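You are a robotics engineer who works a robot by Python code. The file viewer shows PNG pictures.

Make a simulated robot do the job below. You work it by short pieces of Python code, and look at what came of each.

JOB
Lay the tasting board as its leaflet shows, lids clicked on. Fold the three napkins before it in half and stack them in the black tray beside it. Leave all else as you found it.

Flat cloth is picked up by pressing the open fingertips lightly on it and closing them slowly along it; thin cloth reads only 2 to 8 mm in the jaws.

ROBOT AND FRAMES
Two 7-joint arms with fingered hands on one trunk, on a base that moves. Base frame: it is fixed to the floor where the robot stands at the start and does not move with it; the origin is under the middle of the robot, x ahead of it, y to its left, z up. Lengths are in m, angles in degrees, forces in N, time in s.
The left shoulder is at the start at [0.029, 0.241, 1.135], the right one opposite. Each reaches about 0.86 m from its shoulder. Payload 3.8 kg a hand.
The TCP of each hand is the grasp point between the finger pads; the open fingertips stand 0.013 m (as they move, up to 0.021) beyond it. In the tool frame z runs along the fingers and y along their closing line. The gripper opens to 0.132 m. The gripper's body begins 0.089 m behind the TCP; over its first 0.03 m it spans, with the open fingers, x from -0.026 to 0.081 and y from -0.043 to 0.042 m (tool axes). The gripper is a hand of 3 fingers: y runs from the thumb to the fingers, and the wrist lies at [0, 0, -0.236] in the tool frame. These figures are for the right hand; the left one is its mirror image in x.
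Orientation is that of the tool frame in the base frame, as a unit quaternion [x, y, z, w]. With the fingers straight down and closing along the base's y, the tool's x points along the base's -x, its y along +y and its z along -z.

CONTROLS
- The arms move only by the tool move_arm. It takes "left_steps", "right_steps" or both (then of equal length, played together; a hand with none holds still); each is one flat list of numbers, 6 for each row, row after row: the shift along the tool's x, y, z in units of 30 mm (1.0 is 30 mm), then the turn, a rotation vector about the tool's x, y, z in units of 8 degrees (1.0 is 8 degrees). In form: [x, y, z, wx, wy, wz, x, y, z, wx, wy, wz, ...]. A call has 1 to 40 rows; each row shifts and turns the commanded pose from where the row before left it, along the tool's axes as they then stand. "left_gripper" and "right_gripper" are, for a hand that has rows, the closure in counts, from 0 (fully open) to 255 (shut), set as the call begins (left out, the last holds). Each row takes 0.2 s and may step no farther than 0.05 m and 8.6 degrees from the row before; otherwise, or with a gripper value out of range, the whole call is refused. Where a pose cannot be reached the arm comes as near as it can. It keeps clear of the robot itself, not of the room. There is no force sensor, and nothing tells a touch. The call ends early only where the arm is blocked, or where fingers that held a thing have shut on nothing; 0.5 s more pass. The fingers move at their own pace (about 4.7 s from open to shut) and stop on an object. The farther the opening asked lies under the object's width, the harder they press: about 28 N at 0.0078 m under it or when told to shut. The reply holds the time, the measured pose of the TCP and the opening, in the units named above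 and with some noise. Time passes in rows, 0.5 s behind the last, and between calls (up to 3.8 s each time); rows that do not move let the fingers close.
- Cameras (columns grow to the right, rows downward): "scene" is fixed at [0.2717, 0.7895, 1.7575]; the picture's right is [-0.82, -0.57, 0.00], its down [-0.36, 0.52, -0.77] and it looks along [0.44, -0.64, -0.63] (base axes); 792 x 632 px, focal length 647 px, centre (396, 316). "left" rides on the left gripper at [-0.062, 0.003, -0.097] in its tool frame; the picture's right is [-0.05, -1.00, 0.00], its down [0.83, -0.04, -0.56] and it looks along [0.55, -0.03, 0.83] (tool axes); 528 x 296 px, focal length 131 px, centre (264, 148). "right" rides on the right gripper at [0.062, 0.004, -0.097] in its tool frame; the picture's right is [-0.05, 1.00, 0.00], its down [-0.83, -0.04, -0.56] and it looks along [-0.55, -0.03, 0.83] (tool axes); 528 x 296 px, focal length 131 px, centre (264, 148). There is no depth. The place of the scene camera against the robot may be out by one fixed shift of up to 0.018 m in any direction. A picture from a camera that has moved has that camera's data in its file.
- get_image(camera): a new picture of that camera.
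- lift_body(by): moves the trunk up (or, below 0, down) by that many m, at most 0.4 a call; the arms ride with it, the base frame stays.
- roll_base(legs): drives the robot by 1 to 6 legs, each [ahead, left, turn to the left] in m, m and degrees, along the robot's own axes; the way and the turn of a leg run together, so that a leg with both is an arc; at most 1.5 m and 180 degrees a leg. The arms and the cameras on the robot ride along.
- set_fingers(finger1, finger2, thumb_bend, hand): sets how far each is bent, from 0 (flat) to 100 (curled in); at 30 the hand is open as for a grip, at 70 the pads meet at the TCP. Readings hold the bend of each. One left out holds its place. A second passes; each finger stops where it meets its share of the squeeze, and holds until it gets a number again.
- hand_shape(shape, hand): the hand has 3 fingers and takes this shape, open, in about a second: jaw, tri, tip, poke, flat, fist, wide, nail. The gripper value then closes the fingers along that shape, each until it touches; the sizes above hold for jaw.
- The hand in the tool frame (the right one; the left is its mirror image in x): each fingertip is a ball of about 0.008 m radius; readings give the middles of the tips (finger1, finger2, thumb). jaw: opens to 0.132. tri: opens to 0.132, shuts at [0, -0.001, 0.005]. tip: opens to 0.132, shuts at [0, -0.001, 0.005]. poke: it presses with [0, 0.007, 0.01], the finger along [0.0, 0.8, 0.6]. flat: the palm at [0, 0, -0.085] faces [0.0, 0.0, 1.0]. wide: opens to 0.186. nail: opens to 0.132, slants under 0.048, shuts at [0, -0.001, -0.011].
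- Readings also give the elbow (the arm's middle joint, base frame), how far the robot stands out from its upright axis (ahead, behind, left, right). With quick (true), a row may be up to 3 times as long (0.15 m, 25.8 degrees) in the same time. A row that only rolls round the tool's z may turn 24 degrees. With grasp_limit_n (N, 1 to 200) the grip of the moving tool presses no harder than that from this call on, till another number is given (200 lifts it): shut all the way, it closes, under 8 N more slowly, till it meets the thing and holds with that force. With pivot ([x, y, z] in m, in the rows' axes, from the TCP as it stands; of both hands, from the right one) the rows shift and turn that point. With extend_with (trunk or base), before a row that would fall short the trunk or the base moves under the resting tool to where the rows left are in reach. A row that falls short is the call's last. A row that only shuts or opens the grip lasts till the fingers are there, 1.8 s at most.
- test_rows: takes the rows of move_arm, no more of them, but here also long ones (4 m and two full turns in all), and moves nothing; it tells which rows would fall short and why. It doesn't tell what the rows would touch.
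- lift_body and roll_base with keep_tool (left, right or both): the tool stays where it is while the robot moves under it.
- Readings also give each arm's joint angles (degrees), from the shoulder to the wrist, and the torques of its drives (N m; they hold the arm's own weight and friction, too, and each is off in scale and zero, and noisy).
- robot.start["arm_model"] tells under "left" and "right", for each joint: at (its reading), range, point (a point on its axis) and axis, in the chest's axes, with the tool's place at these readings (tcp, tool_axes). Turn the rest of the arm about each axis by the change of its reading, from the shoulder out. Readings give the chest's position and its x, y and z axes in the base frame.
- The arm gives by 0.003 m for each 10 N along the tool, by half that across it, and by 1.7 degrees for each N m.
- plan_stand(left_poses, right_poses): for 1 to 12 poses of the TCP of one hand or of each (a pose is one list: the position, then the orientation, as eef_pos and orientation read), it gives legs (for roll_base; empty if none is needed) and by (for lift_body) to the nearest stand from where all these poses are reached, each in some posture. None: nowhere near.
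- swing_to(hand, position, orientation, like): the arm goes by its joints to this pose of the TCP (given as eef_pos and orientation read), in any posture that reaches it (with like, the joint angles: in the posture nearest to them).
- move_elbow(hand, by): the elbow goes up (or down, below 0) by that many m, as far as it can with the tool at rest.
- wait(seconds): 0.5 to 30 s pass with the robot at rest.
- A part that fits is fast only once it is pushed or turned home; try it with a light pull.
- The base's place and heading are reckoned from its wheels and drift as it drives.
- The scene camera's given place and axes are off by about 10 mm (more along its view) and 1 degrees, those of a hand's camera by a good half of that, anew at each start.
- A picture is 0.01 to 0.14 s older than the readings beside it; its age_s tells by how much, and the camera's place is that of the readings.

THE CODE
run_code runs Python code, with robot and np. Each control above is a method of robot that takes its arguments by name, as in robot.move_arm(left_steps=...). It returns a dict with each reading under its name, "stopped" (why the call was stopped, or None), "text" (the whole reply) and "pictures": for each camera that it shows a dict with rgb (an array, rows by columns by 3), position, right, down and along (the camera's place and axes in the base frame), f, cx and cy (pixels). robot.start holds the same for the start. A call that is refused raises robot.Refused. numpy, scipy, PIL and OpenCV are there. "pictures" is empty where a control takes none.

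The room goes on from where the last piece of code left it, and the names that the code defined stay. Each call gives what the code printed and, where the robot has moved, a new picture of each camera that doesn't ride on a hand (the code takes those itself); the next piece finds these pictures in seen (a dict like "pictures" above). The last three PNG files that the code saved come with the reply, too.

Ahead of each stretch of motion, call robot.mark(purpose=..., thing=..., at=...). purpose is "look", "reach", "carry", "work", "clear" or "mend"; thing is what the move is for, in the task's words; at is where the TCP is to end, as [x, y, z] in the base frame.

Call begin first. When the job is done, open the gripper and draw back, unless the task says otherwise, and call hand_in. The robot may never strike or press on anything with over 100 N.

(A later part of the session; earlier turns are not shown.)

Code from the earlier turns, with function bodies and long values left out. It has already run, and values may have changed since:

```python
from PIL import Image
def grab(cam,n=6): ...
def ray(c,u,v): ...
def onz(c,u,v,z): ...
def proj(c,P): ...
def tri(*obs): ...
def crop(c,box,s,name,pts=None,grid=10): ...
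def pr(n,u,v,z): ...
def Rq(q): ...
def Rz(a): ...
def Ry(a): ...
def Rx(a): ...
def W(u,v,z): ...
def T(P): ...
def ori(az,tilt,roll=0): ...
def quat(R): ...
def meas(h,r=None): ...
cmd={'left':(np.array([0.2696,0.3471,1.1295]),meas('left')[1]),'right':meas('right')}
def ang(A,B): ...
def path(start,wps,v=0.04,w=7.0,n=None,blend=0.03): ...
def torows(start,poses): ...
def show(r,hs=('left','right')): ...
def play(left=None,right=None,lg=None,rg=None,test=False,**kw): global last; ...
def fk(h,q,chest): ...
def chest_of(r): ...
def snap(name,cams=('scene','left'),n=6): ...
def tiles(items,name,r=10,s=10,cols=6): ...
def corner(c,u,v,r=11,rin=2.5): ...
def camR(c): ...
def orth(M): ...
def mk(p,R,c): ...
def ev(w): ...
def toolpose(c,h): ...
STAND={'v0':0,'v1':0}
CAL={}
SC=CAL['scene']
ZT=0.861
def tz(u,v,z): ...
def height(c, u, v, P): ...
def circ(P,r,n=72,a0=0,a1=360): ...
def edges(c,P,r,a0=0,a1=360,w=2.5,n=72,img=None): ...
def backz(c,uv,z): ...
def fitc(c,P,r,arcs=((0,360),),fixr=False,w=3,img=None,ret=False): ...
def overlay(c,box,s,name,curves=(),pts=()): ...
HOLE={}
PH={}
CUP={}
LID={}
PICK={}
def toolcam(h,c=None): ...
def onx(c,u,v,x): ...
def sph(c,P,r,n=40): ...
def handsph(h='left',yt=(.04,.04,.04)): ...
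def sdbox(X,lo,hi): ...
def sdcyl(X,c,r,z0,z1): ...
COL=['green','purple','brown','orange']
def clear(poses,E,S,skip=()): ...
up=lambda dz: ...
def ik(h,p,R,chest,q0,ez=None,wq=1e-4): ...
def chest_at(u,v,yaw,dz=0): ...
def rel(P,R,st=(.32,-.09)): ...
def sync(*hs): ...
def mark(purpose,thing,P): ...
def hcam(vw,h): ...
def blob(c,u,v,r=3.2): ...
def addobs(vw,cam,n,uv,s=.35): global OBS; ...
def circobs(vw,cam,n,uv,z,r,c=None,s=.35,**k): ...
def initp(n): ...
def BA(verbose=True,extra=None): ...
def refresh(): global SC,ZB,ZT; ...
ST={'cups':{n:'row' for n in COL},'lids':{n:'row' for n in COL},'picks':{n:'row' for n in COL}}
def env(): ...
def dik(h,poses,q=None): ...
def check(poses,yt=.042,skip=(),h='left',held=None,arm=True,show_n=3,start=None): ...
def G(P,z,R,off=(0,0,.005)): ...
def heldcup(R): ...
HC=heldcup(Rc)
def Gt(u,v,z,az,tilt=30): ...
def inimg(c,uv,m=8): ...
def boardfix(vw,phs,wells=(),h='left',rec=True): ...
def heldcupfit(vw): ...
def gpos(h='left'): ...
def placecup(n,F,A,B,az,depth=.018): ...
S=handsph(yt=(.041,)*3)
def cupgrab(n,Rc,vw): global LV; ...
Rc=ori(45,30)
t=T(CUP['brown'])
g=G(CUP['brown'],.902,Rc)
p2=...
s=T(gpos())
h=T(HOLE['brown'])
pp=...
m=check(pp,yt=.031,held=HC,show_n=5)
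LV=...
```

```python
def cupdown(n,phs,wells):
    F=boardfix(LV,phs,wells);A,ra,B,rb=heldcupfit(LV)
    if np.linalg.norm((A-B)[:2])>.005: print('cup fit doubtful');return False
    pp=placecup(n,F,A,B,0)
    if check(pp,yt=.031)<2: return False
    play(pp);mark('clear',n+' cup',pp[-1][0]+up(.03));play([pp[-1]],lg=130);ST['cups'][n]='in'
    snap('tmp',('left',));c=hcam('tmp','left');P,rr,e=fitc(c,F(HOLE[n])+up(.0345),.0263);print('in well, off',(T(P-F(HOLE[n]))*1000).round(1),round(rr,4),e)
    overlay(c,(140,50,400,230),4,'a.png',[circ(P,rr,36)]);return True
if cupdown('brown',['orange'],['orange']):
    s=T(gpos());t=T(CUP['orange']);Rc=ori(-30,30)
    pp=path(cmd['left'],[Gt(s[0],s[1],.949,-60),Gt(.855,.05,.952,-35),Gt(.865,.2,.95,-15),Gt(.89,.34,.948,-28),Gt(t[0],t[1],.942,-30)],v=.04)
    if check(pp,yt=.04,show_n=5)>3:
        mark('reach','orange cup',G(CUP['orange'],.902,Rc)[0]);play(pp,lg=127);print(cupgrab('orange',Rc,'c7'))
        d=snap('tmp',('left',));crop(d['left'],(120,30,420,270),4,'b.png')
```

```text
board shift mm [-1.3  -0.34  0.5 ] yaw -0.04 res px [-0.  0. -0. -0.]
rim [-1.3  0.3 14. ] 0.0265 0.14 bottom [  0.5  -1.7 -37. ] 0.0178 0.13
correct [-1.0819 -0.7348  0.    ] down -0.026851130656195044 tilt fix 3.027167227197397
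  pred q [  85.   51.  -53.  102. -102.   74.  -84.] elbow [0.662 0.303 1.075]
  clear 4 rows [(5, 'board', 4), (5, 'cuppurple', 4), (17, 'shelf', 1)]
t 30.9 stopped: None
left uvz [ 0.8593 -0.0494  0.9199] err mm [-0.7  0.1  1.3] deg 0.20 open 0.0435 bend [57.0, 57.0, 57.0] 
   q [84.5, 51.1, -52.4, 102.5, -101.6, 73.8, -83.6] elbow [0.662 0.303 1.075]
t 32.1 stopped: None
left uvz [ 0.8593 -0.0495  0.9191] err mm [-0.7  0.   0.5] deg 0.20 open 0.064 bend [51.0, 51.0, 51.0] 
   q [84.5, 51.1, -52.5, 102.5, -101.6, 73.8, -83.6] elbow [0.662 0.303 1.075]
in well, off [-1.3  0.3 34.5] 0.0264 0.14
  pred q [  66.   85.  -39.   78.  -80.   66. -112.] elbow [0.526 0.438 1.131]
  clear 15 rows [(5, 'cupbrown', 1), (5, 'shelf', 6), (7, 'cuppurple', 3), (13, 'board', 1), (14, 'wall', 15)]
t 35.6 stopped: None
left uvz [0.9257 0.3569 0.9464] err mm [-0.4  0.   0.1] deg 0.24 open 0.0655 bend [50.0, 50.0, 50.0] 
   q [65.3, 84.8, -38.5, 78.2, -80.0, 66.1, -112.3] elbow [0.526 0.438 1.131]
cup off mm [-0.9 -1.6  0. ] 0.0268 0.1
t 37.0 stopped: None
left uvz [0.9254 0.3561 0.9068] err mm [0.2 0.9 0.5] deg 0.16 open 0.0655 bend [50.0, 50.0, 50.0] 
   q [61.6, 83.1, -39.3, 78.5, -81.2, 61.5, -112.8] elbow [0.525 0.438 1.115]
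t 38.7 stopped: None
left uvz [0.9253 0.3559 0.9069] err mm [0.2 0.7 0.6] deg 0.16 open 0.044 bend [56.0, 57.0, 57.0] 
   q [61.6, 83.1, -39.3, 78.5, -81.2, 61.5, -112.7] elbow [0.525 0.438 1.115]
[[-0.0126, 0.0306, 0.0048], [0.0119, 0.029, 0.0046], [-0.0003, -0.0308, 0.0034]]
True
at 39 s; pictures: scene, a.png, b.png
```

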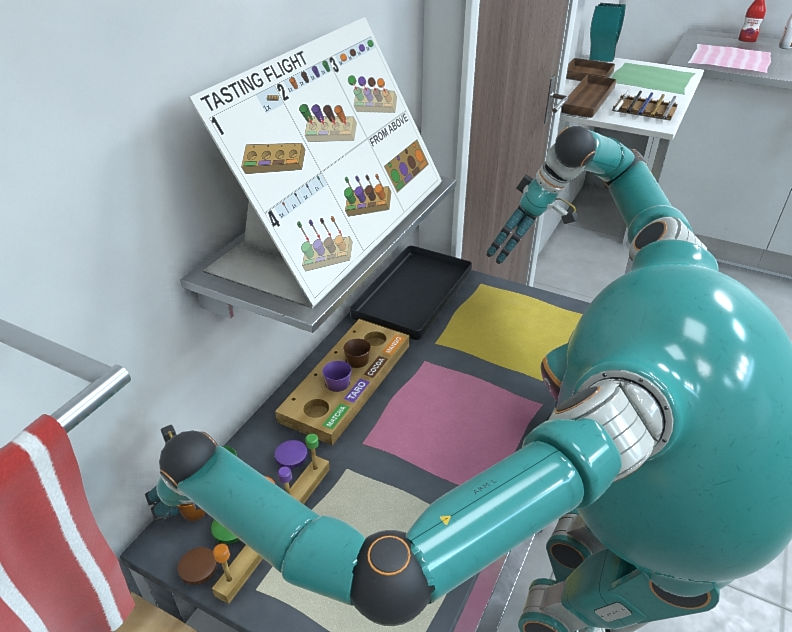

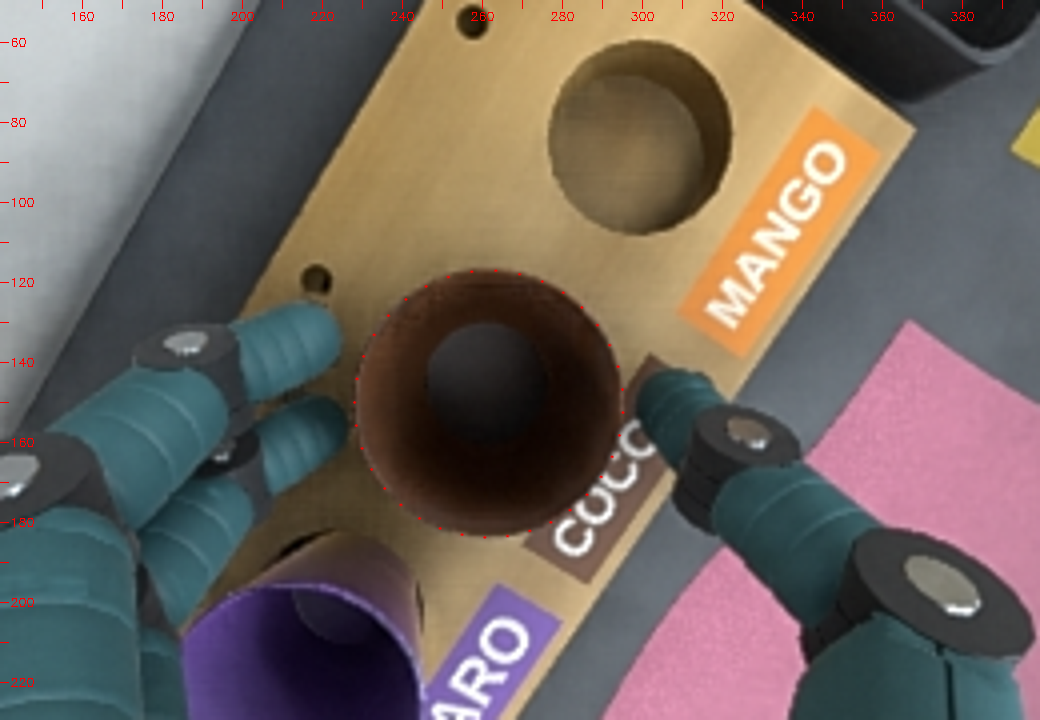

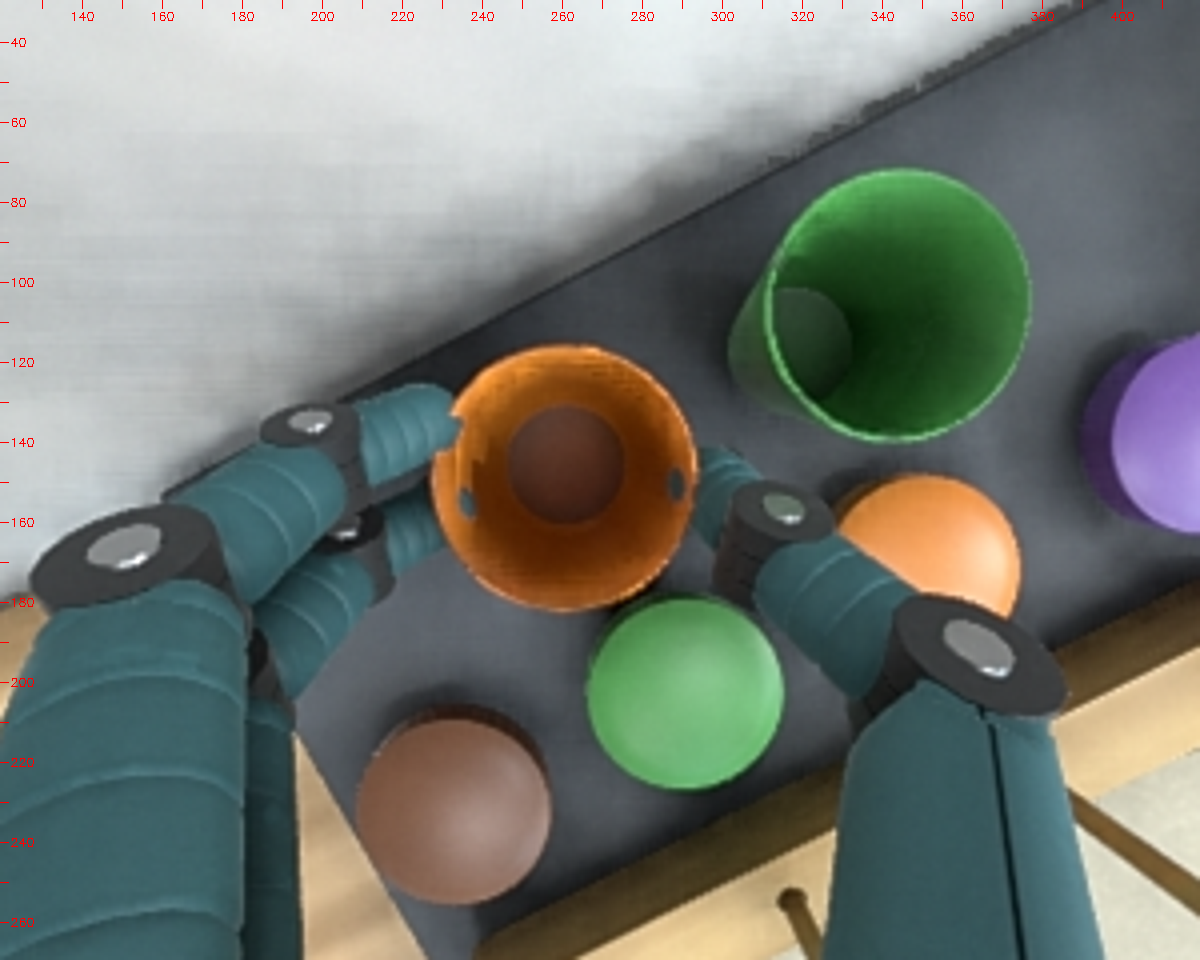

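```python
s=T(gpos());h=T(HOLE['orange'])
pp=path(cmd['left'],[Gt(s[0]-.002,s[1],.93,-30),Gt(.865,.33,.945,-15),Gt(.862,.15,.942,-5),Gt(.795,.06,.95,-15),Gt(.79,-.095,.95,-45),Gt(h[0],h[1],.941,-62)],v=.04)
m=check(pp,yt=.031,held=HC,show_n=6);play(pp,test=True)
if m>4:
    mark('carry','orange cup',G(HOLE['orange'],.9145,ori(-62,30))[0])
    r=play(pp);print(r['left_fingertips'])
    LV='c8';STAND[LV]=1;d=snap(LV);c=hcam(LV,'left')
    overlay(c,(120,0,420,296),4,'a.png',[circ(HOLE[n],.0235,36) for n in COL]+[circ(PH[n],.003,8) for n in COL])
```

```text
pred q [  91.   42.  -54.   98. -104.   74.  -80.] elbow [0.687 0.249 1.085]
  clear 19 rows [(6, 'cupbrown', 18), (7, 'board', 19), (11, 'shelf', 17), (15, 'cupgreen', 1), (19, 'knobgreen', 9), (20, 'lidgreen', 2)]
19 rows: every row is in reach
left fingertips at the last pose, as now bent (base frame): [[0.901, -0.02, 0.947], [0.888, -0.004, 0.935], [0.844, -0.046, 0.942]]
t 43.1 stopped: None
left uvz [ 0.8606 -0.1224  0.9461] err mm [-0.4  0.   0.8] deg 0.46 open 0.044 bend [56.0, 57.0, 57.0] 
   q [90.1, 42.0, -53.6, 98.0, -104.1, 74.1, -80.4] elbow [0.686 0.249 1.083]
[[-0.0126, 0.0306, 0.0048], [0.0119, 0.029, 0.0046], [-0.0003, -0.0308, 0.0034]]
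at 43 s; pictures: scene, a.png
```

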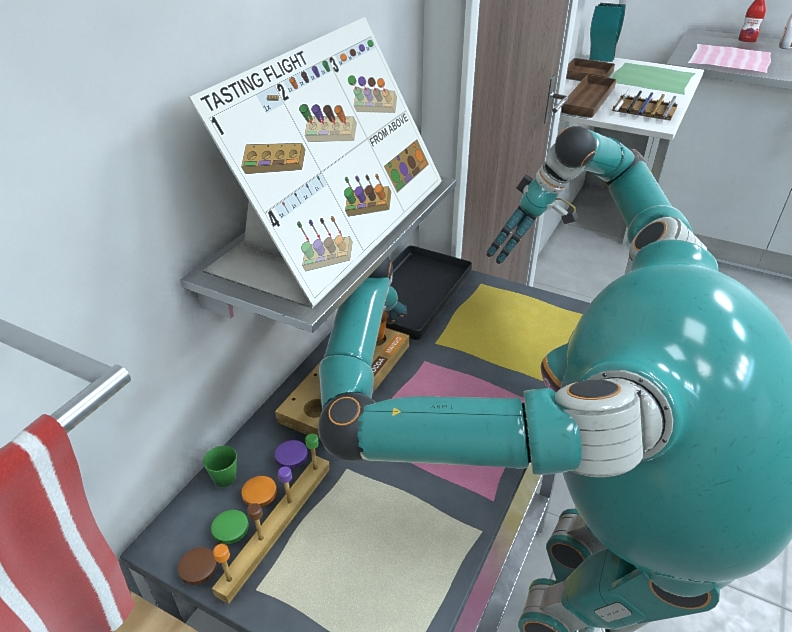

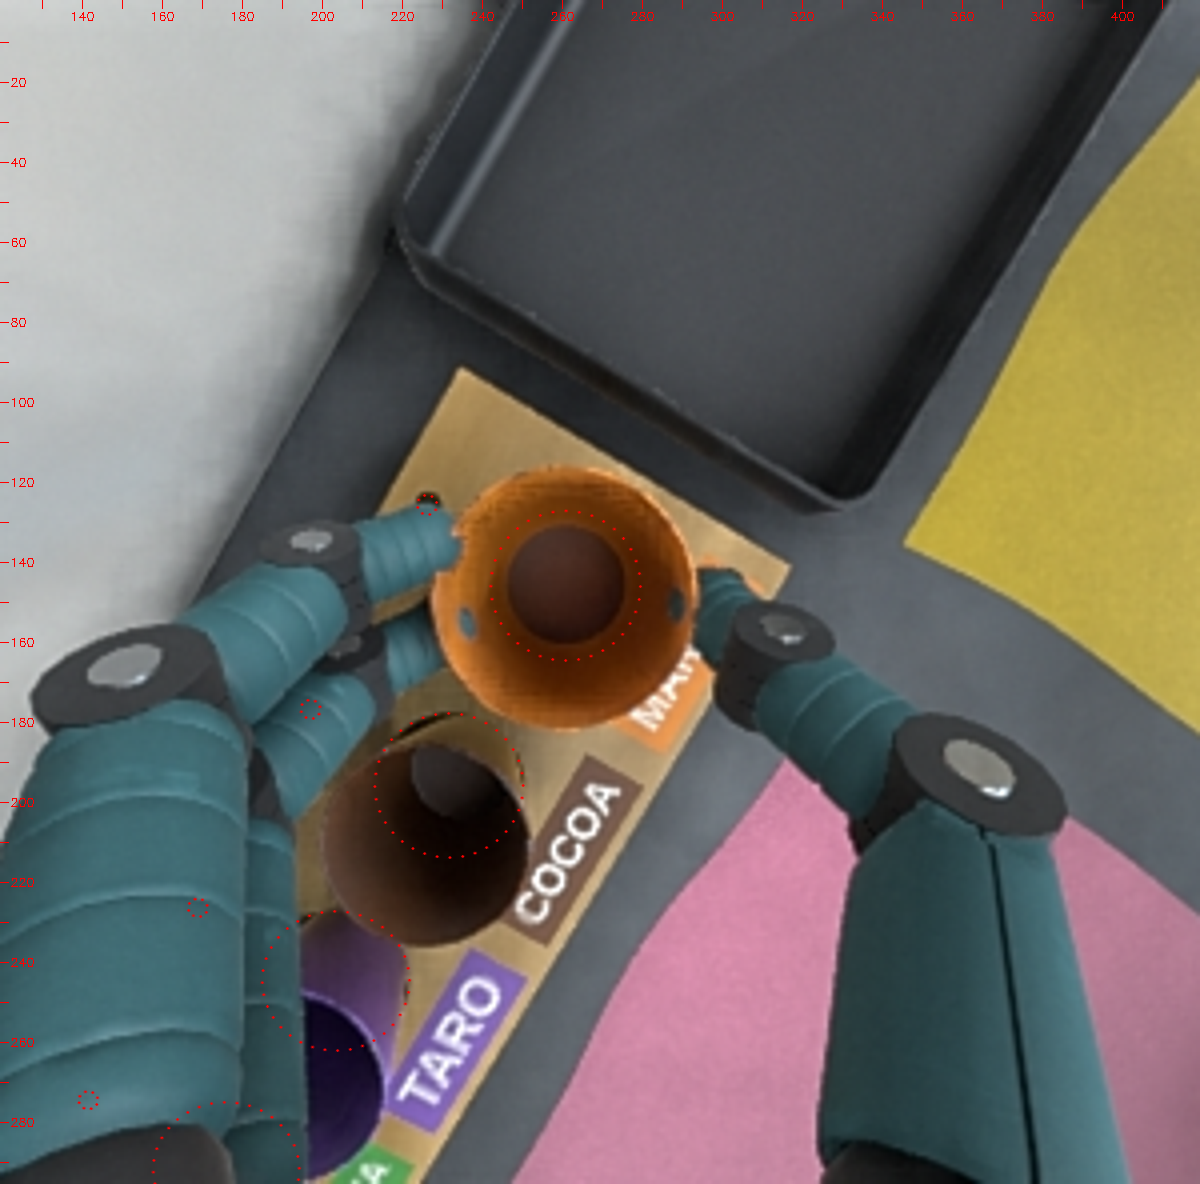

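```python
def cupdown(n,F):
    A,ra,B,rb=heldcupfit(LV)
    if np.linalg.norm((A-B)[:2])>.005: print('cup fit doubtful');return False
    pp=placecup(n,F,A,B,0)
    if check(pp,yt=.031)<2: return False
    play(pp);mark('clear',n+' cup',pp[-1][0]+up(.03));play([pp[-1]],lg=130);ST['cups'][n]='in'
    snap('in_'+n,('left',));STAND['in_'+n]=1;c=hcam('in_'+n,'left');P,rr,e=fitc(c,F(HOLE[n])+up(.0345),.0263);print('in well, off',(T(P-F(HOLE[n]))*1000).round(1),round(rr,4),e)
    overlay(c,(140,50,400,230),4,'a.png',[circ(P,rr,36)]);return True
if cupdown('orange',lambda P:P+W(-.0004,-.0005,.0005)):
    s=T(gpos());t=T(CUP['green']);Rc=ori(-15,30)
    pp=path(cmd['left'],[Gt(s[0],s[1],.951,-62,33),Gt(.85,-.02,.956,-30,38),Gt(.875,.17,.953,-15,36),Gt(t[0],t[1],.942,-15)],v=.04)
    if check(pp,yt=.04,show_n=5)>3:
        mark('reach','green cup',G(CUP['green'],.902,Rc)[0]);play(pp,lg=127)
        if cupgrab('green',Rc,'c9'):
            s=T(gpos());h=T(HOLE['green'])
            pp=path(cmd['left'],[Gt(s[0],s[1],.935,-15),Gt(.885,.19,.943,-25),Gt(h[0],h[1],.941,-35)],v=.034)
            if check(pp,yt=.031,held=HC,show_n=5)>4:
                mark('carry','green cup',G(HOLE['green'],.9145,ori(-35,30))[0]);play(pp)
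                LV='c10';STAND[LV]=1;d=snap(LV);c=hcam(LV,'left')
                overlay(c,(120,0,420,296),4,'b.png',[circ(HOLE[n],.0235,36) for n in COL]+[circ(PH[n],.003,8) for n in COL])
```

```text
rim [-0.4  0.3 14. ] 0.026 0.21 bottom [ -0.4  -1.2 -37. ] 0.0175 0.09
correct [-0.4555 -0.7489  0.    ] down -0.026457703262825483 tilt fix 1.6443847625980879
  pred q [  89.   41.  -56.   97. -107.   73.  -80.] elbow [0.686 0.245 1.072]
  clear 4 rows [(5, 'board', 4), (7, 'cupbrown', 4), (18, 'shelf', 1)]
t 44.2 stopped: None
left uvz [ 0.8604 -0.1231  0.9215] err mm [-0.1  0.2  2.6] deg 0.41 open 0.0442 bend [56.0, 57.0, 57.0] 
   q [88.8, 41.0, -55.6, 97.6, -106.6, 73.1, -80.2] elbow [0.685 0.246 1.073]
t 45.4 stopped: None
left uvz [ 0.8603 -0.1228  0.9197] err mm [-0.2  0.4  0.8] deg 0.37 open 0.064 bend [50.0, 51.0, 51.0] 
   q [88.7, 41.0, -55.7, 97.6, -106.7, 73.1, -80.2] elbow [0.685 0.246 1.072]
in well, off [-0.   0.3 34.5] 0.0264 0.14
  pred q [ 68.  83. -41.  95. -98.  66. -74.] elbow [0.539 0.431 1.127]
  clear 15 rows [(6, 'cuporange', 1), (8, 'cupbrown', 3), (10, 'cuppurple', 6), (13, 'shelf', 2), (14, 'board', 1)]
t 48.8 stopped: None
left uvz [0.9256 0.2822 0.9465] err mm [-0.5  1.   0.2] deg 0.12 open 0.0658 bend [50.0, 50.0, 50.0] 
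   q [68.2, 82.9, -40.4, 95.6, -98.2, 65.7, -74.2] elbow [0.538 0.433 1.126]
cup off mm [-0.1 -0.9  0. ] 0.0259 0.21
t 50.3 stopped: None
left uvz [0.9263 0.2808 0.907 ] err mm [0.4 0.5 0.8] deg 0.27 open 0.0658 bend [50.0, 50.0, 50.0] 
   q [64.7, 81.1, -41.8, 95.6, -101.5, 61.4, -73.2] elbow [0.538 0.432 1.11 ]
t 52.0 stopped: None
left uvz [0.9263 0.2808 0.9068] err mm [0.4 0.5 0.6] deg 0.27 open 0.0437 bend [56.0, 57.0, 57.0] 
   q [64.7, 81.1, -41.8, 95.6, -101.5, 61.4, -73.2] elbow [0.538 0.432 1.11 ]
[[-0.0123, 0.0314, 0.0041], [0.0121, 0.0304, 0.0048], [-0.0004, -0.0305, 0.0035]]
  pred q [  74.   73.  -43.  115. -104.   72.  -66.] elbow [0.584 0.401 1.104]
  clear 9 rows [(7, 'board', 9), (15, 'shelf', 6), (20, 'cuppurple', 9), (25, 'wall', 1), (26, 'lidpurple', 5)]
t 54.3 stopped: None
left uvz [0.8592 0.0985 0.9456] err mm [-0.7  0.   0.3] deg 0.24 open 0.0437 bend [56.0, 57.0, 57.0] 
   q [74.3, 72.9, -43.6, 115.4, -103.3, 71.3, -66.0] elbow [0.582 0.401 1.105]
at 54 s; pictures: scene, a.png, b.png
```

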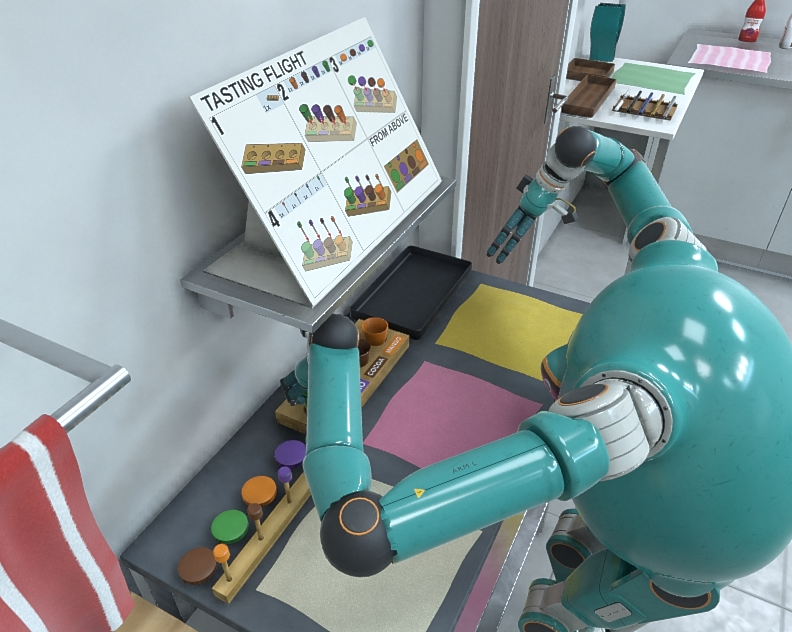

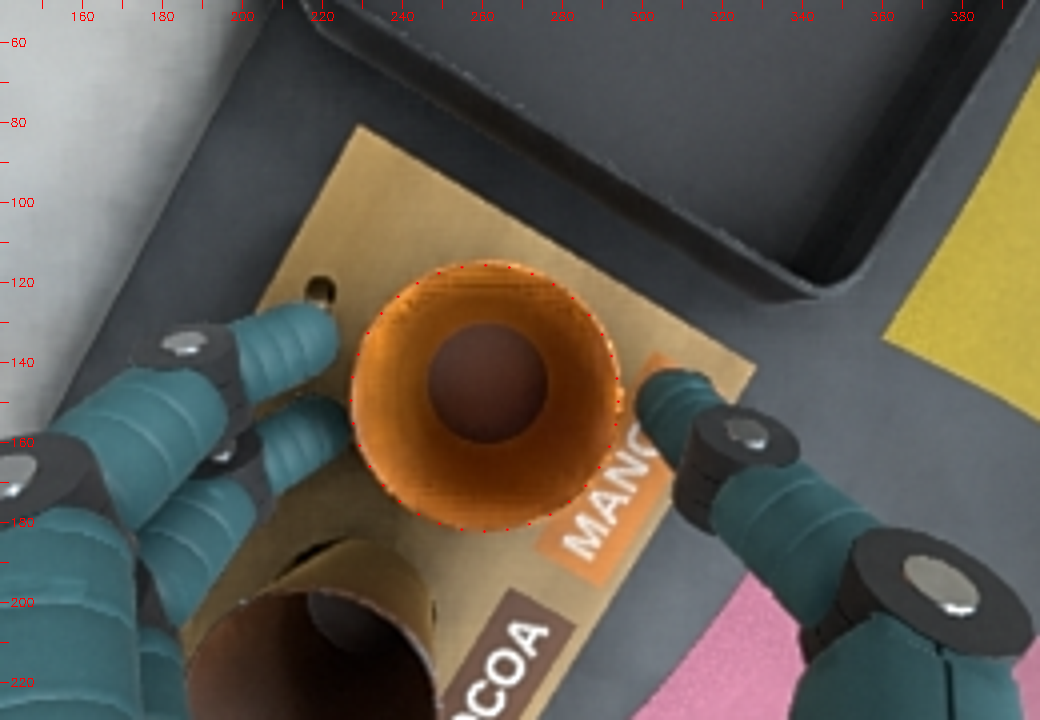

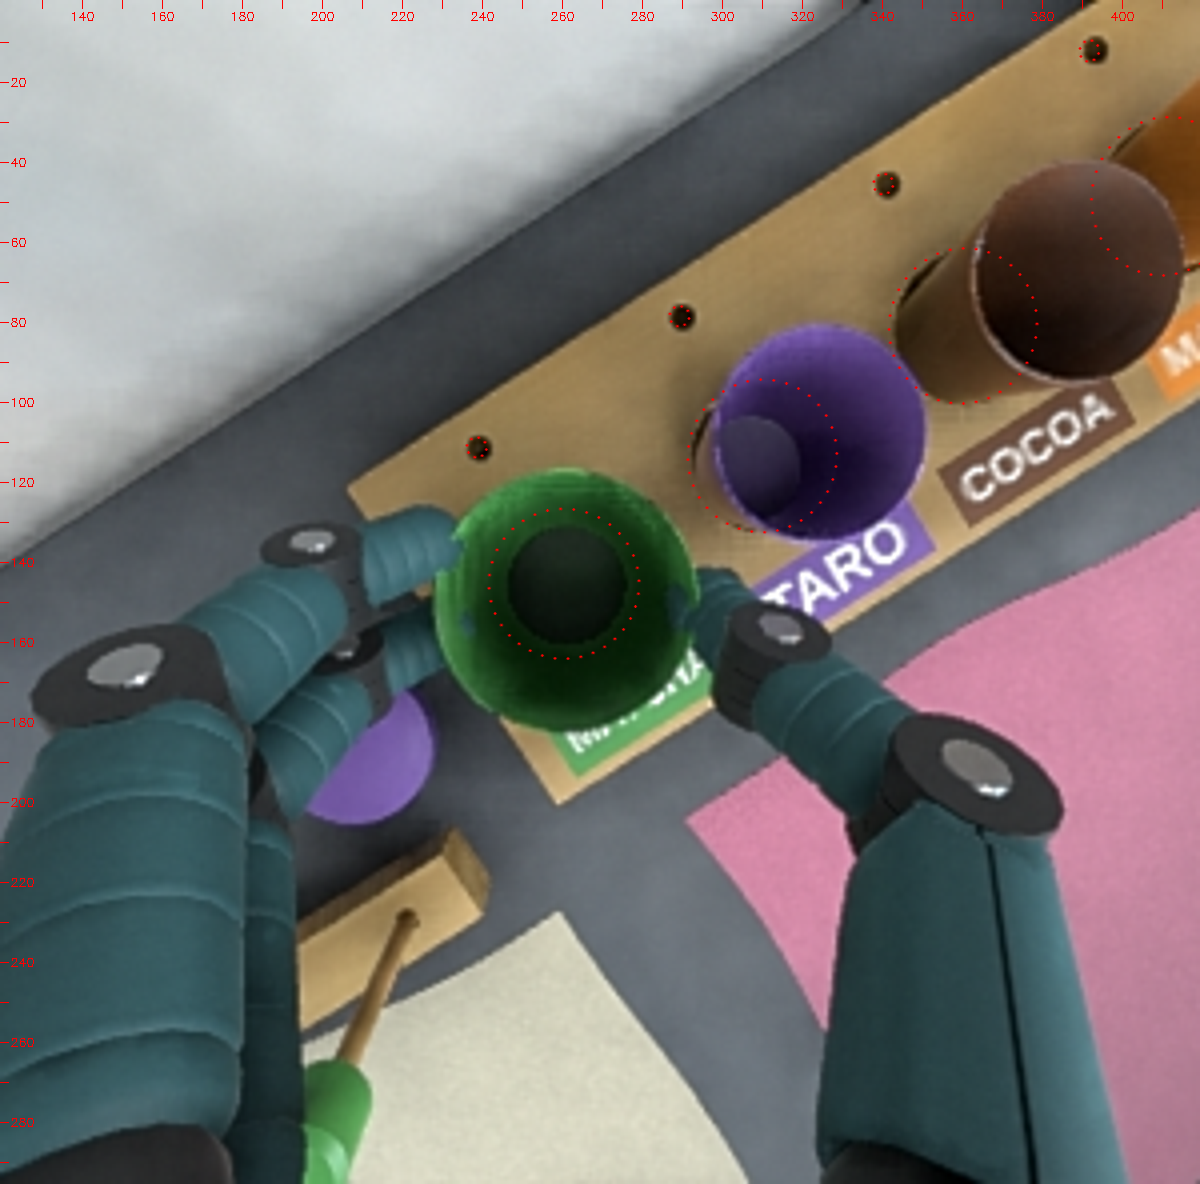

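```python
F=boardfix('c10',COL)
cupdown('green',F)
ims=[]
for vw,n in (('c2','green'),('c7','purple'),('c5','green'),('c9','green'),('c9','purple'),('c5','brown')):
    c=hcam(vw,'left');uv=proj(c,LID[n]-up(.006))
    if not inimg(c,uv,20): print(vw,n,'out');continue
    x,y=np.round(uv).astype(int)
    P,rr,e=fitc(c,LID[n],.028,w=2);print(vw,n,(T(P-LID[n])*1000).round(1),round(rr,4),e)
    ims.append(overlay(c,(x-35,y-35,x+35,y+35),7,'t.png',[circ(P,rr,24),circ(np.r_[P[:2],ZT],rr,24)]))
while len(ims)%3: ims.append(ims[0]*0)
Image.fromarray(np.vstack([np.hstack(ims[i:i+3]) for i in range(0,len(ims),3)])).save('b.png')
c=CAL['cams'][('v3','right')];crop(c,(440,85,528,150),12,'c.png')
```

```text
board shift mm [-1.49 -0.49  0.9 ] yaw -0.05 res px [-0.1  0.1  0.1 -0.1  0.1 -0.1 -0.1  0.1]
rim [-1.1  0.2 14. ] 0.0261 0.2 bottom [ -0.3  -1.3 -37. ] 0.0176 0.09
correct [-0.3761 -0.5441  0.    ] down -0.025686542425764736 tilt fix 1.855657737590799
  pred q [  73.   71.  -46.  115. -107.   71.  -65.] elbow [0.586 0.398 1.094]
  clear 4 rows [(6, 'board', 4), (16, 'cuppurple', 2), (18, 'shelf', 1)]
t 55.6 stopped: None
left uvz [0.859  0.0978 0.9209] err mm [-0.6 -0.   1.2] deg 0.45 open 0.044 bend [56.0, 57.0, 57.0] 
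   q [72.8, 71.4, -45.4, 115.0, -106.2, 70.5, -65.8] elbow [0.584 0.398 1.094]
t 56.7 stopped: None
left uvz [0.8591 0.0982 0.9201] err mm [-0.5  0.4  0.4] deg 0.38 open 0.0633 bend [51.0, 51.0, 51.0] 
   q [72.8, 71.4, -45.4, 114.9, -106.2, 70.6, -65.8] elbow [0.584 0.398 1.094]
in well, off [-0.2  0.8 34.5] 0.0261 0.16
c2 green [ 0.4 -0.6  0. ] 0.0277 0.1
c7 purple [-2.  -2.2  0. ] 0.0281 0.1
c5 green [0.1 0.7 0. ] 0.0281 0.1
c9 green [-0.3 -1.5  0. ] 0.0278 0.12
c9 purple [-1.7 -1.9  0. ] 0.0283 0.43
c5 brown [0.2 1.4 0. ] 0.028 0.1
at 57 s; pictures: scene, t.png, b.png, c.png
```

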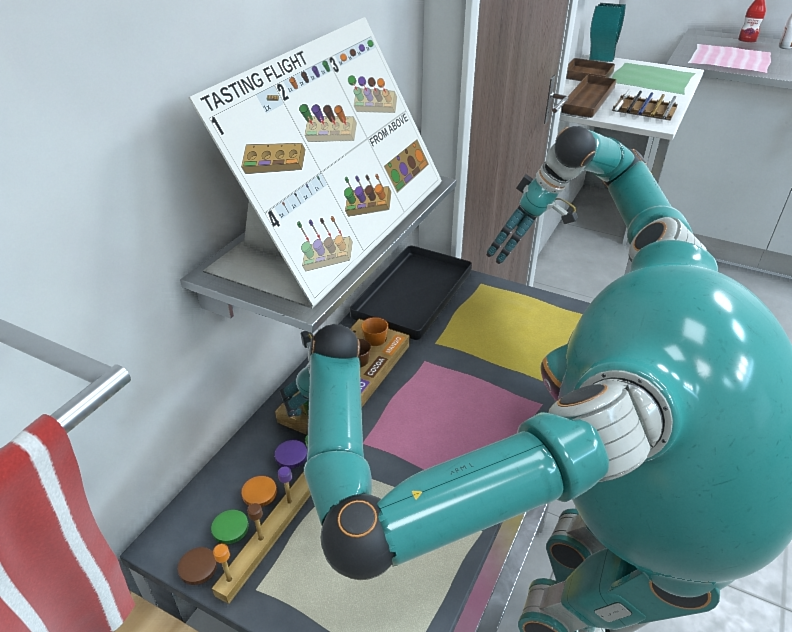

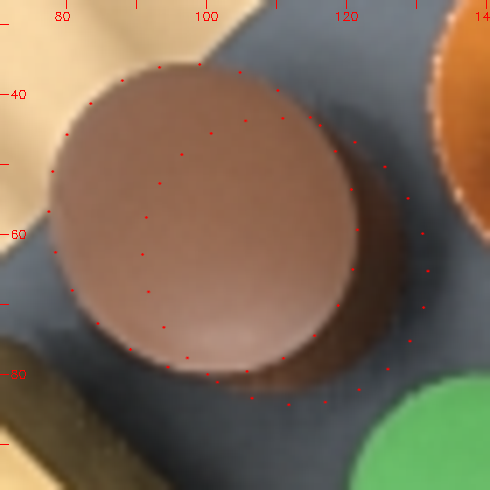

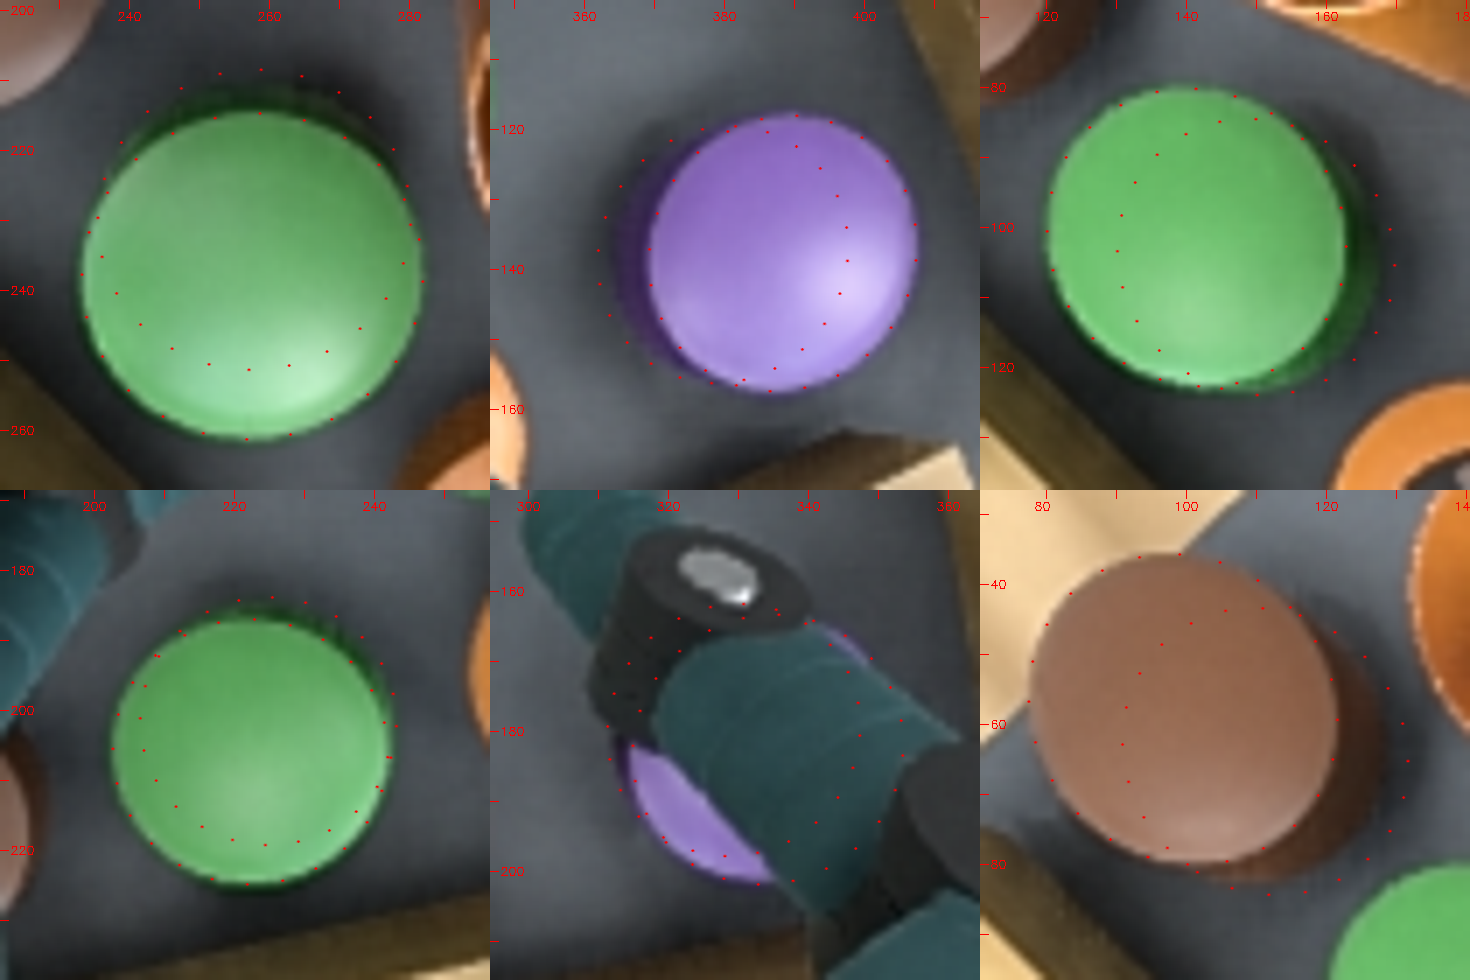

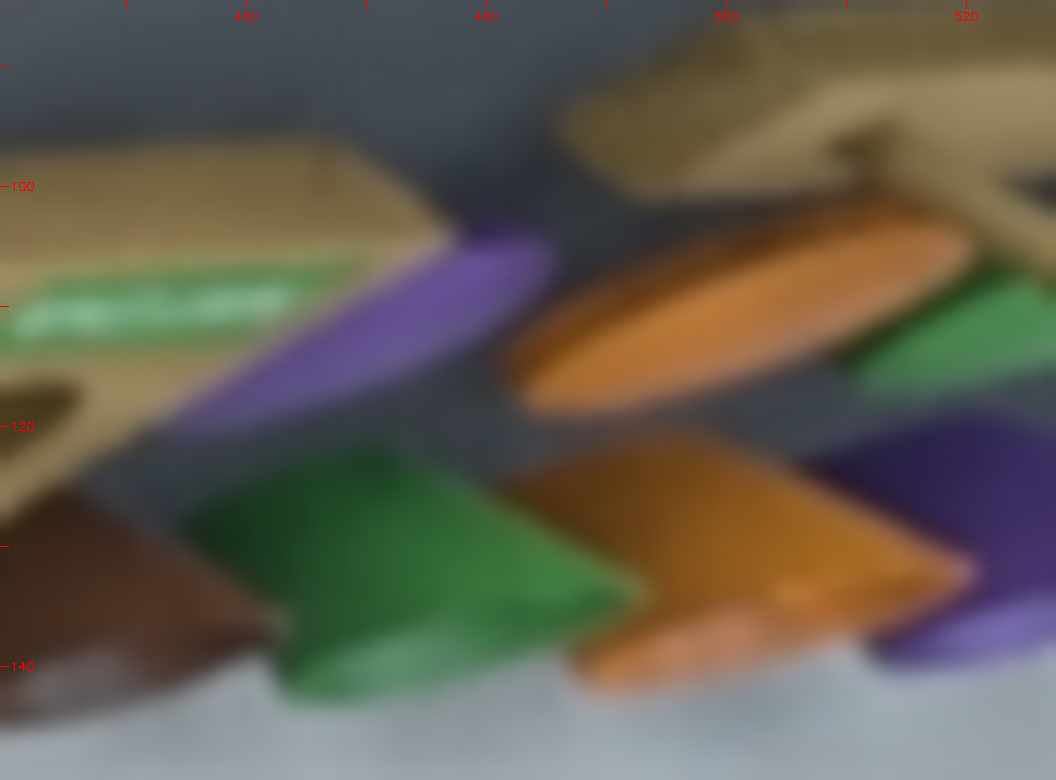

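```python
for vw,n in (('c5','brown'),('c5','green'),('c7','purple'),('c2','green')):
    c=hcam(vw,'left');P,rr,e=fitc(c,LID[n],.028,w=2);addobs(vw,'left','lid_'+n,proj(c,P),.3)
    dv=T(c['position']-P);a=np.degrees(np.arctan2(dv[1],dv[0]))
    Pb=np.r_[P[:2],ZT];E=edges(c,Pb,.0243,a-35,a+35,1.6,30);X=backz(c,E,ZT);print(vw,n,'plug r',np.median(np.linalg.norm((X-Pb)[:,:2],axis=1)).round(4))
for vw,n in (('c7','green'),('c7','brown'),('c9','green'),('c9','orange'),('c9','brown'),('c5','orange'),('c2','orange')):
    c=hcam(vw,'left')
    if not inimg(c,proj(c,LID[n]),22): continue
    P,rr,e=fitc(c,LID[n],.028,w=2.5);print(vw,n,(T(P-LID[n])*1000).round(1),round(rr,4),e)
    if e<.14 and abs(rr-.028)<.0005: addobs(vw,'left','lid_'+n,proj(c,P),.3)
BA(verbose=False);refresh();print(CAL['Z'],CAL['mount']['left'][0])
for n in COL: print(n,T(LID[n]),T(PICK[n]),T(HOLE[n]),T(PH[n]))
OFFL=(.006,0,.0045)
def GL(P,z,az,tilt): return G(P,z,ori(az,tilt,9.46),OFFL)
S=handsph(yt=(.04,)*3)
for tilt in (30,34):
  print('tilt',tilt)
  for n in COL:
    print(n,[(az,)+clear([GL(LID[n],z,az,tilt) for z in (.875,.885,.895)],env(),S,['lid'+n])[0] for az in (-130,-120,-110,-100,-90,80,90,100,110,120)])
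  for n in COL:
    print(' place',n,[(az,)+clear([GL(HOLE[n],z,az,tilt) for z in (.931,.946)],{**env(),**{'L'+k:('c',T(HOLE[k]),.028,.92,.933) for k in COL if k!=n}},S,['cup'+n])[0] for az in (-70,-60,-50,-40,-30,30,40,50)])
```

```text
c5 brown plug r 0.024
c5 green plug r 0.025
c7 purple plug r 0.0247
c2 green plug r 0.0251
c7 green [-0.7 -1.4  0. ] 0.0278 0.1
c7 brown [-0.1 -2.   0. ] 0.0275 0.16
c9 green [-0.3 -1.5  0. ] 0.0278 0.12
c9 orange [-0.6 -1.1  0. ] 0.028 0.09
c9 brown [0.5 0.6 0. ] 0.0302 0.15
c5 orange [-0.   0.4  0. ] 0.028 0.15
{'nap': np.float64(0.8645832020115269), 'board': np.float64(0.8954566027282109), 'cups': np.float64(0.9163736802374786), 'lids': np.float64(0.8771624210801585), 'knobs': np.float64(0.9595414853993505)} [-0.0653  0.0006 -0.0939]
green [0.8551 0.3551 0.8771] [0.7935 0.2051 0.9596] [0.8613 0.0971 0.8954] [0.9112 0.0969 0.8953]
purple [0.853  0.1915 0.8773] [0.7935 0.2805 0.9596] [0.8613 0.0235 0.8955] [0.9112 0.0232 0.8955]
brown [0.8551 0.4298 0.8771] [0.7927 0.354  0.9595] [ 0.8615 -0.0505  0.8955] [ 0.9112 -0.0505  0.8954]
orange [0.8549 0.2804 0.8772] [0.7932 0.429  0.9595] [ 0.8614 -0.1242  0.8956] [ 0.9111 -0.1244  0.8955]
tilt 30
green [(-130, 6, 'lidorange'), (-120, 3, 'rack'), (-110, -1, 'rack'), (-100, -4, 'rack'), (-90, -5, 'rack'), (80, -8, 'knobbrown'), (90, -9, 'knobbrown'), (100, -5, 'knobbrown'), (110, -1, 'rack'), (120, -1, 'rack')]
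purple [(-130, 5, 'board'), (-120, 1, 'rack'), (-110, -3, 'rack'), (-100, -5, 'rack'), (-90, -6, 'rack'), (80, -8, 'knobgreen'), (90, -6, 'rack'), (100, -5, 'rack'), (110, -2, 'rack'), (120, -2, 'rack')]
brown [(-130, -40, 'towel'), (-120, -50, 'towel'), (-110, -67, 'towel'), (-100, -74, 'towel'), (-90, -76, 'towel'), (80, -9, 'knoborange'), (90, -9, 'knoborange'), (100, -5, 'knoborange'), (110, -1, 'rack'), (120, -1, 'rack')]
orange [(-130, 8, 'rack'), (-120, 3, 'rack'), (-110, -1, 'rack'), (-100, -4, 'rack'), (-90, -5, 'rack'), (80, -10, 'knobpurple'), (90, -9, 'knobpurple'), (100, -5, 'knobpurple'), (110, -1, 'rack'), (120, -1, 'rack')]
 place green [(-70, 9, 'shelf'), (-60, 9, 'shelf'), (-50, 9, 'shelf'), (-40, 9, 'shelf'), (-30, 7, 'Lpurple'), (30, 1, 'Lpurple'), (40, 7, 'Lpurple'), (50, 9, 'shelf')]
 place purple [(-70, 9, 'shelf'), (-60, 9, 'shelf'), (-50, 9, 'shelf'), (-40, 9, 'shelf'), (-30, 4, 'Lgreen'), (30, 2, 'Lbrown'), (40, 2, 'Lgreen'), (50, 5, 'Lgreen')]
 place brown [(-70, 9, 'shelf'), (-60, 9, 'shelf'), (-50, 9, 'shelf'), (-40, 9, 'shelf'), (-30, 4, 'Lpurple'), (30, 2, 'Lorange'), (40, 2, 'Lpurple'), (50, 5, 'Lpurple')]
 place orange [(-70, 9, 'shelf'), (-60, 9, 'shelf'), (-50, 9, 'shelf'), (-40, 9, 'shelf'), (-30, 4, 'Lbrown'), (30, 2, 'Lbrown'), (40, 2, 'Lbrown'), (50, 5, 'Lbrown')]
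tilt 34
green [(-130, 1, 'wall'), (-120, 1, 'towel'), (-110, -8, 'towel'), (-100, -14, 'towel'), (-90, -16, 'towel'), (80, -10, 'knobbrown'), (90, -7, 'knobbrown'), (100, -3, 'knobbrown'), (110, -1, 'rack'), (120, 0, 'rack')]
purple [(-130, 3, 'wall'), (-120, 1, 'rack'), (-110, -3, 'rack'), (-100, -6, 'rack'), (-90, -6, 'rack'), (80, -7, 'knobgreen'), (90, -6, 'rack'), (100, -5, 'rack'), (110, 0, 'rack'), (120, -1, 'rack')]
brown [(-130, -34, 'towel'), (-120, -49, 'towel'), (-110, -68, 'towel'), (-100, -84, 'towel'), (-90, -90, 'towel'), (80, -11, 'knoborange'), (90, -7, 'knoborange'), (100, -3, 'knoborange'), (110, -1, 'rack'), (120, 0, 'rack')]
orange [(-130, 2, 'wall'), (-120, 3, 'rack'), (-110, -1, 'rack'), (-100, -4, 'rack'), (-90, -6, 'rack'), (80, -11, 'knobpurple'), (90, -7, 'knobpurple'), (100, -3, 'knobpurple'), (110, -1, 'rack'), (120, 0, 'rack')]
 place green [(-70, 17, 'shelf'), (-60, 17, 'shelf'), (-50, 17, 'shelf'), (-40, 14, 'Lpurple'), (-30, 7, 'Lpurple'), (30, 1, 'Lpurple'), (40, 6, 'Lpurple'), (50, 11, 'Lpurple')]
 place purple [(-70, 17, 'shelf'), (-60, 17, 'shelf'), (-50, 15, 'Lgreen'), (-40, 9, 'Lgreen'), (-30, 3, 'Lgreen'), (30, 1, 'Lbrown'), (40, 4, 'Lgreen'), (50, 6, 'Lgreen')]
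 place brown [(-70, 17, 'shelf'), (-60, 17, 'shelf'), (-50, 15, 'Lpurple'), (-40, 10, 'Lpurple'), (-30, 4, 'Lpurple'), (30, 1, 'Lorange'), (40, 4, 'Lpurple'), (50, 6, 'Lpurple')]
 place orange [(-70, 17, 'shelf'), (-60, 17, 'shelf'), (-50, 15, 'Lbrown'), (-40, 9, 'Lbrown'), (-30, 3, 'Lbrown'), (30, 3, 'Lbrown'), (40, 4, 'Lbrown'), (50, 6, 'Lbrown')]
at 57 s; pictures: none, as the robot has not moved
```

```python
b=onz(SC,228.7,602.5,ZT);ZR=height(SC,227.3,596,b)[2];print('rack top',ZR,[T(onz(SC,*uv,ZR)) for uv in [(227.3,596),(211.3,588),(328.3,461),(315.7,455.5)]])
c=hcam('c10','left');print([T(onz(c,*uv,ZR)) for uv in [(228.7,212),(241.7,227.5)]],T(onz(c,233,206,ZT)))
c=hcam('v3','left');print([T(onz(c,*uv,ZR)) for uv in [(223.3,87.7),(319,191.5)]])
def handsph(h='left',yt=(.04,.04,.04)):
    S=[];sg=1 if h=='left' else -1
    def seg(a,b,r,n):
        for t in np.linspace(0,1,n): S.append(np.r_[np.array(a)*(1-t)+np.array(b)*t,r])
    for x,s,y in ((-.012*sg,1,yt[0]),(.012*sg,1,yt[1]),(0,-1,yt[2])):
        pip=np.interp(y,[.008,.03,.044,.074],[.045,.052,.056,.057]);dip=np.interp(y,[.008,.03,.044,.074],[.024,.042,.053,.070])
        seg([x,s*y,.005],[x,s*dip,-.018],.0085,5);seg([x,s*dip,-.018],[x,s*pip,-.051],.010,6);seg([x,s*pip,-.051],[x,s*.03,-.10],.011,7)
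    for z in (-.116,-.135): seg([0,-.016,z],[0,.016,z],.028,3)
    seg([0,0,-.15],[0,0,-.19],.035,3);seg([0,0,-.21],[0,0,-.236],.041,2)
    seg([-.03*sg,0,-.115],[-.06*sg,0,-.112],.01,3);seg([-.068*sg,-.005,-.108],[-.068*sg,.008,-.108],.019,2)
    seg([.038*sg,0,-.105],[.038*sg,0,-.14],.014,3)
    return np.array(S)
tc=toolcam('left')
for lab,u,v,x in [('f1 dip57',198,134.5,-.022),('f1 pip57',151.5,166,-.023),('th dip57',314.5,156.5,-.010),('th pip57',364,191.5,-.011)]: print(lab,onx(tc,u,v,x))
E=env();res=[]
for n,gone in (('orange',['lidpurple']),):
  for tilt in (28,31):
    for a in (-.03,-.015,0,.015,.03):
      S=handsph(yt=(.0395+a,.0395+a,.0395-a));row=[]
      for az in range(-130,131,10):
        R=ori(az,tilt,9.46);row.append((clear([G(LID[n],z,R,(.006,a,.0045)) for z in (.875,.89)],E,S,['lid'+n]+gone)[0],az))
      print(n,tilt,a,sorted(row,reverse=True)[:5])
```

```text
rack top 0.880814924493585 [array([0.7808, 0.4497, 0.8808]), array([0.8087, 0.4509, 0.8808]), array([0.7829, 0.1804, 0.8808]), array([0.8085, 0.1803, 0.8808])]
[array([0.8073, 0.1855, 0.8808]), array([0.7785, 0.1828, 0.8808])] [0.8057 0.1836 0.8636]
[array([0.7793, 0.4547, 0.8808]), array([0.781 , 0.1825, 0.8808])]
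f1 dip57 [-0.022   0.0426 -0.0154]
f1 pip57 [-0.023   0.0494 -0.0487]
th dip57 [-0.01   -0.0388 -0.0184]
th pip57 [-0.011  -0.055  -0.0489]
orange 28 -0.03 [((4, 'rack'), -120), ((4, 'knobpurple'), -50), ((3, 'rack'), -60), ((3, 'knobbrown'), -40), ((1, 'rack'), -110)]
orange 28 -0.015 [((6, 'wall'), -130), ((4, 'rack'), -120), ((1, 'rack'), -110), ((0, 'knobpurple'), 30), ((-1, 'rack'), 130)]
orange 28 0 [((8, 'rack'), -130), ((3, 'rack'), -120), ((-1, 'rack'), 130), ((-1, 'rack'), 110), ((-1, 'rack'), -110)]
orange 28 0.015 [((7, 'rack'), -130), ((2, 'rack'), -120), ((-1, 'rack'), 130), ((-1, 'rack'), 110), ((-2, 'rack'), 120)]
orange 28 0.03 [((6, 'knobbrown'), -130), ((3, 'rack'), 60), ((3, 'knobgreen'), 50), ((1, 'rack'), 70), ((-1, 'rack'), 110)]
orange 31 -0.03 [((3, 'knobpurple'), -50), ((2, 'wall'), -120), ((2, 'rack'), -60), ((1, 'rack'), -110), ((0, 'rack'), -70)]
orange 31 -0.015 [((4, 'rack'), -120), ((1, 'rack'), -110), ((0, 'rack'), 130), ((0, 'rack'), 120), ((-1, 'rack'), -100)]
orange 31 0 [((8, 'rack'), -130), ((3, 'rack'), -120), ((0, 'rack'), 130), ((0, 'rack'), 120), ((-1, 'rack'), 110)]
orange 31 0.015 [((8, 'rack'), -130), ((2, 'rack'), -120), ((0, 'rack'), 120), ((0, 'rack'), 110), ((-2, 'rack'), 100)]
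orange 31 0.03 [((7, 'rack'), -130), ((3, 'rack'), 60), ((1, 'rack'), 70), ((1, 'knobgreen'), 50), ((0, 'rack'), 110)]
at 57 s; pictures: none, as the robot has not moved
```

```python
for uu in (.81,.76,.71):
    for uv in [(50,425),(134,603)]:
        o,d=ray(SC,*uv);t=(uu-T(o)[0])/T(d)[0];print(T(o+t*d),end=' ')
    print()
_env=env
def env():
    E=_env();E['towel']=('b',(.68,.55,1.03),(.84,.9,1.42));E['rail']=('b',(.68,.47,1.30),(1,.9,1.42));E['rack']=('b',(.779,.182,ZT),(.8085,.455,.881))
    for n in COL:
        if 'lid'+n in E: e=E['lid'+n];E['lid'+n]=('c',e[1],.028,e[3],e[4]+(.001 if ST['lids'][n]=='row' else -.002))
    return E
E=env()
for n in COL:
  row=[]
  for tilt in (29,31):
    for a,y1 in ((-.028,.0115),(.028,.0675),(.028,.055)):
      S=handsph(yt=(y1,.0395+a,.0395-a))
      for az in list(range(-70,-10,4))+list(range(14,75,4)):
        R=ori(az,tilt,9.46);cl=clear([G(LID[n],z,R,(.006,a,.0045)) for z in (.8755,.89)],E,S,['lid'+n]);row.append((cl[0][0],cl,tilt,a,y1,az))
  print(n)
  for sgn in (-1,1):
    for r_ in sorted([x for x in row if x[3]*sgn>0],reverse=True)[:3]: print('   ',r_[1:])
```

```text
[0.81   0.5508 1.319 ] [0.81   0.5537 1.0104] 
[0.76   0.5733 1.3664] [0.76   0.5759 1.0913] 
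[0.71   0.5958 1.4138] [0.71   0.598  1.1723] 
green
    ([(4, 'knobbrown'), (4, 'rack')], 29, -0.028, 0.0115, -54)
    ([(3, 'knobbrown'), (6, 'rack')], 29, -0.028, 0.0115, -46)
    ([(3, 'knobbrown'), (5, 'rack')], 29, -0.028, 0.0115, -50)
    ([(3, 'rack'), (4, 'knobbrown')], 31, 0.028, 0.0675, 58)
    ([(3, 'rack'), (4, 'knobbrown')], 31, 0.028, 0.055, 58)
    ([(3, 'rack'), (4, 'knobbrown')], 29, 0.028, 0.0675, 58)
purple
    ([(2, 'knobgreen'), (7, 'rack')], 29, -0.028, 0.0115, -50)
    ([(2, 'knobgreen'), (7, 'knobpurple')], 29, -0.028, 0.0115, -46)
    ([(2, 'knobgreen'), (5, 'rack')], 29, -0.028, 0.0115, -54)
    ([(0, 'rack'), (1, 'board')], 29, 0.028, 0.0675, 62)
    ([(0, 'rack'), (1, 'board')], 29, 0.028, 0.055, 62)
    ([(0, 'board'), (0, 'rack')], 31, 0.028, 0.0675, 62)
brown
    ([(2, 'knoborange'), (6, 'lidgreen')], 29, -0.028, 0.0115, -26)
    ([(2, 'knoborange'), (2, 'towel')], 29, -0.028, 0.0115, -30)
    ([(1, 'knoborange'), (4, 'lidgreen')], 29, -0.028, 0.0115, -22)
    ([(3, 'rack'), (4, 'knoborange')], 31, 0.028, 0.0675, 58)
    ([(3, 'rack'), (4, 'knoborange')], 31, 0.028, 0.055, 58)
    ([(3, 'knoborange'), (3, 'rack')], 29, 0.028, 0.0675, 58)
orange
    ([(2, 'rack'), (3, 'knobpurple')], 31, -0.028, 0.0115, -58)
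    ([(2, 'rack'), (3, 'knobpurple')], 29, -0.028, 0.0115, -58)
    ([(2, 'knobpurple'), (6, 'rack')], 29, -0.028, 0.0115, -46)
    ([(3, 'rack'), (4, 'knobpurple')], 31, 0.028, 0.0675, 58)
    ([(3, 'rack'), (4, 'knobpurple')], 31, 0.028, 0.055, 58)
    ([(3, 'knobpurple'), (3, 'rack')], 29, 0.028, 0.0675, 58)
at 57 s; pictures: none, as the robot has not moved
```

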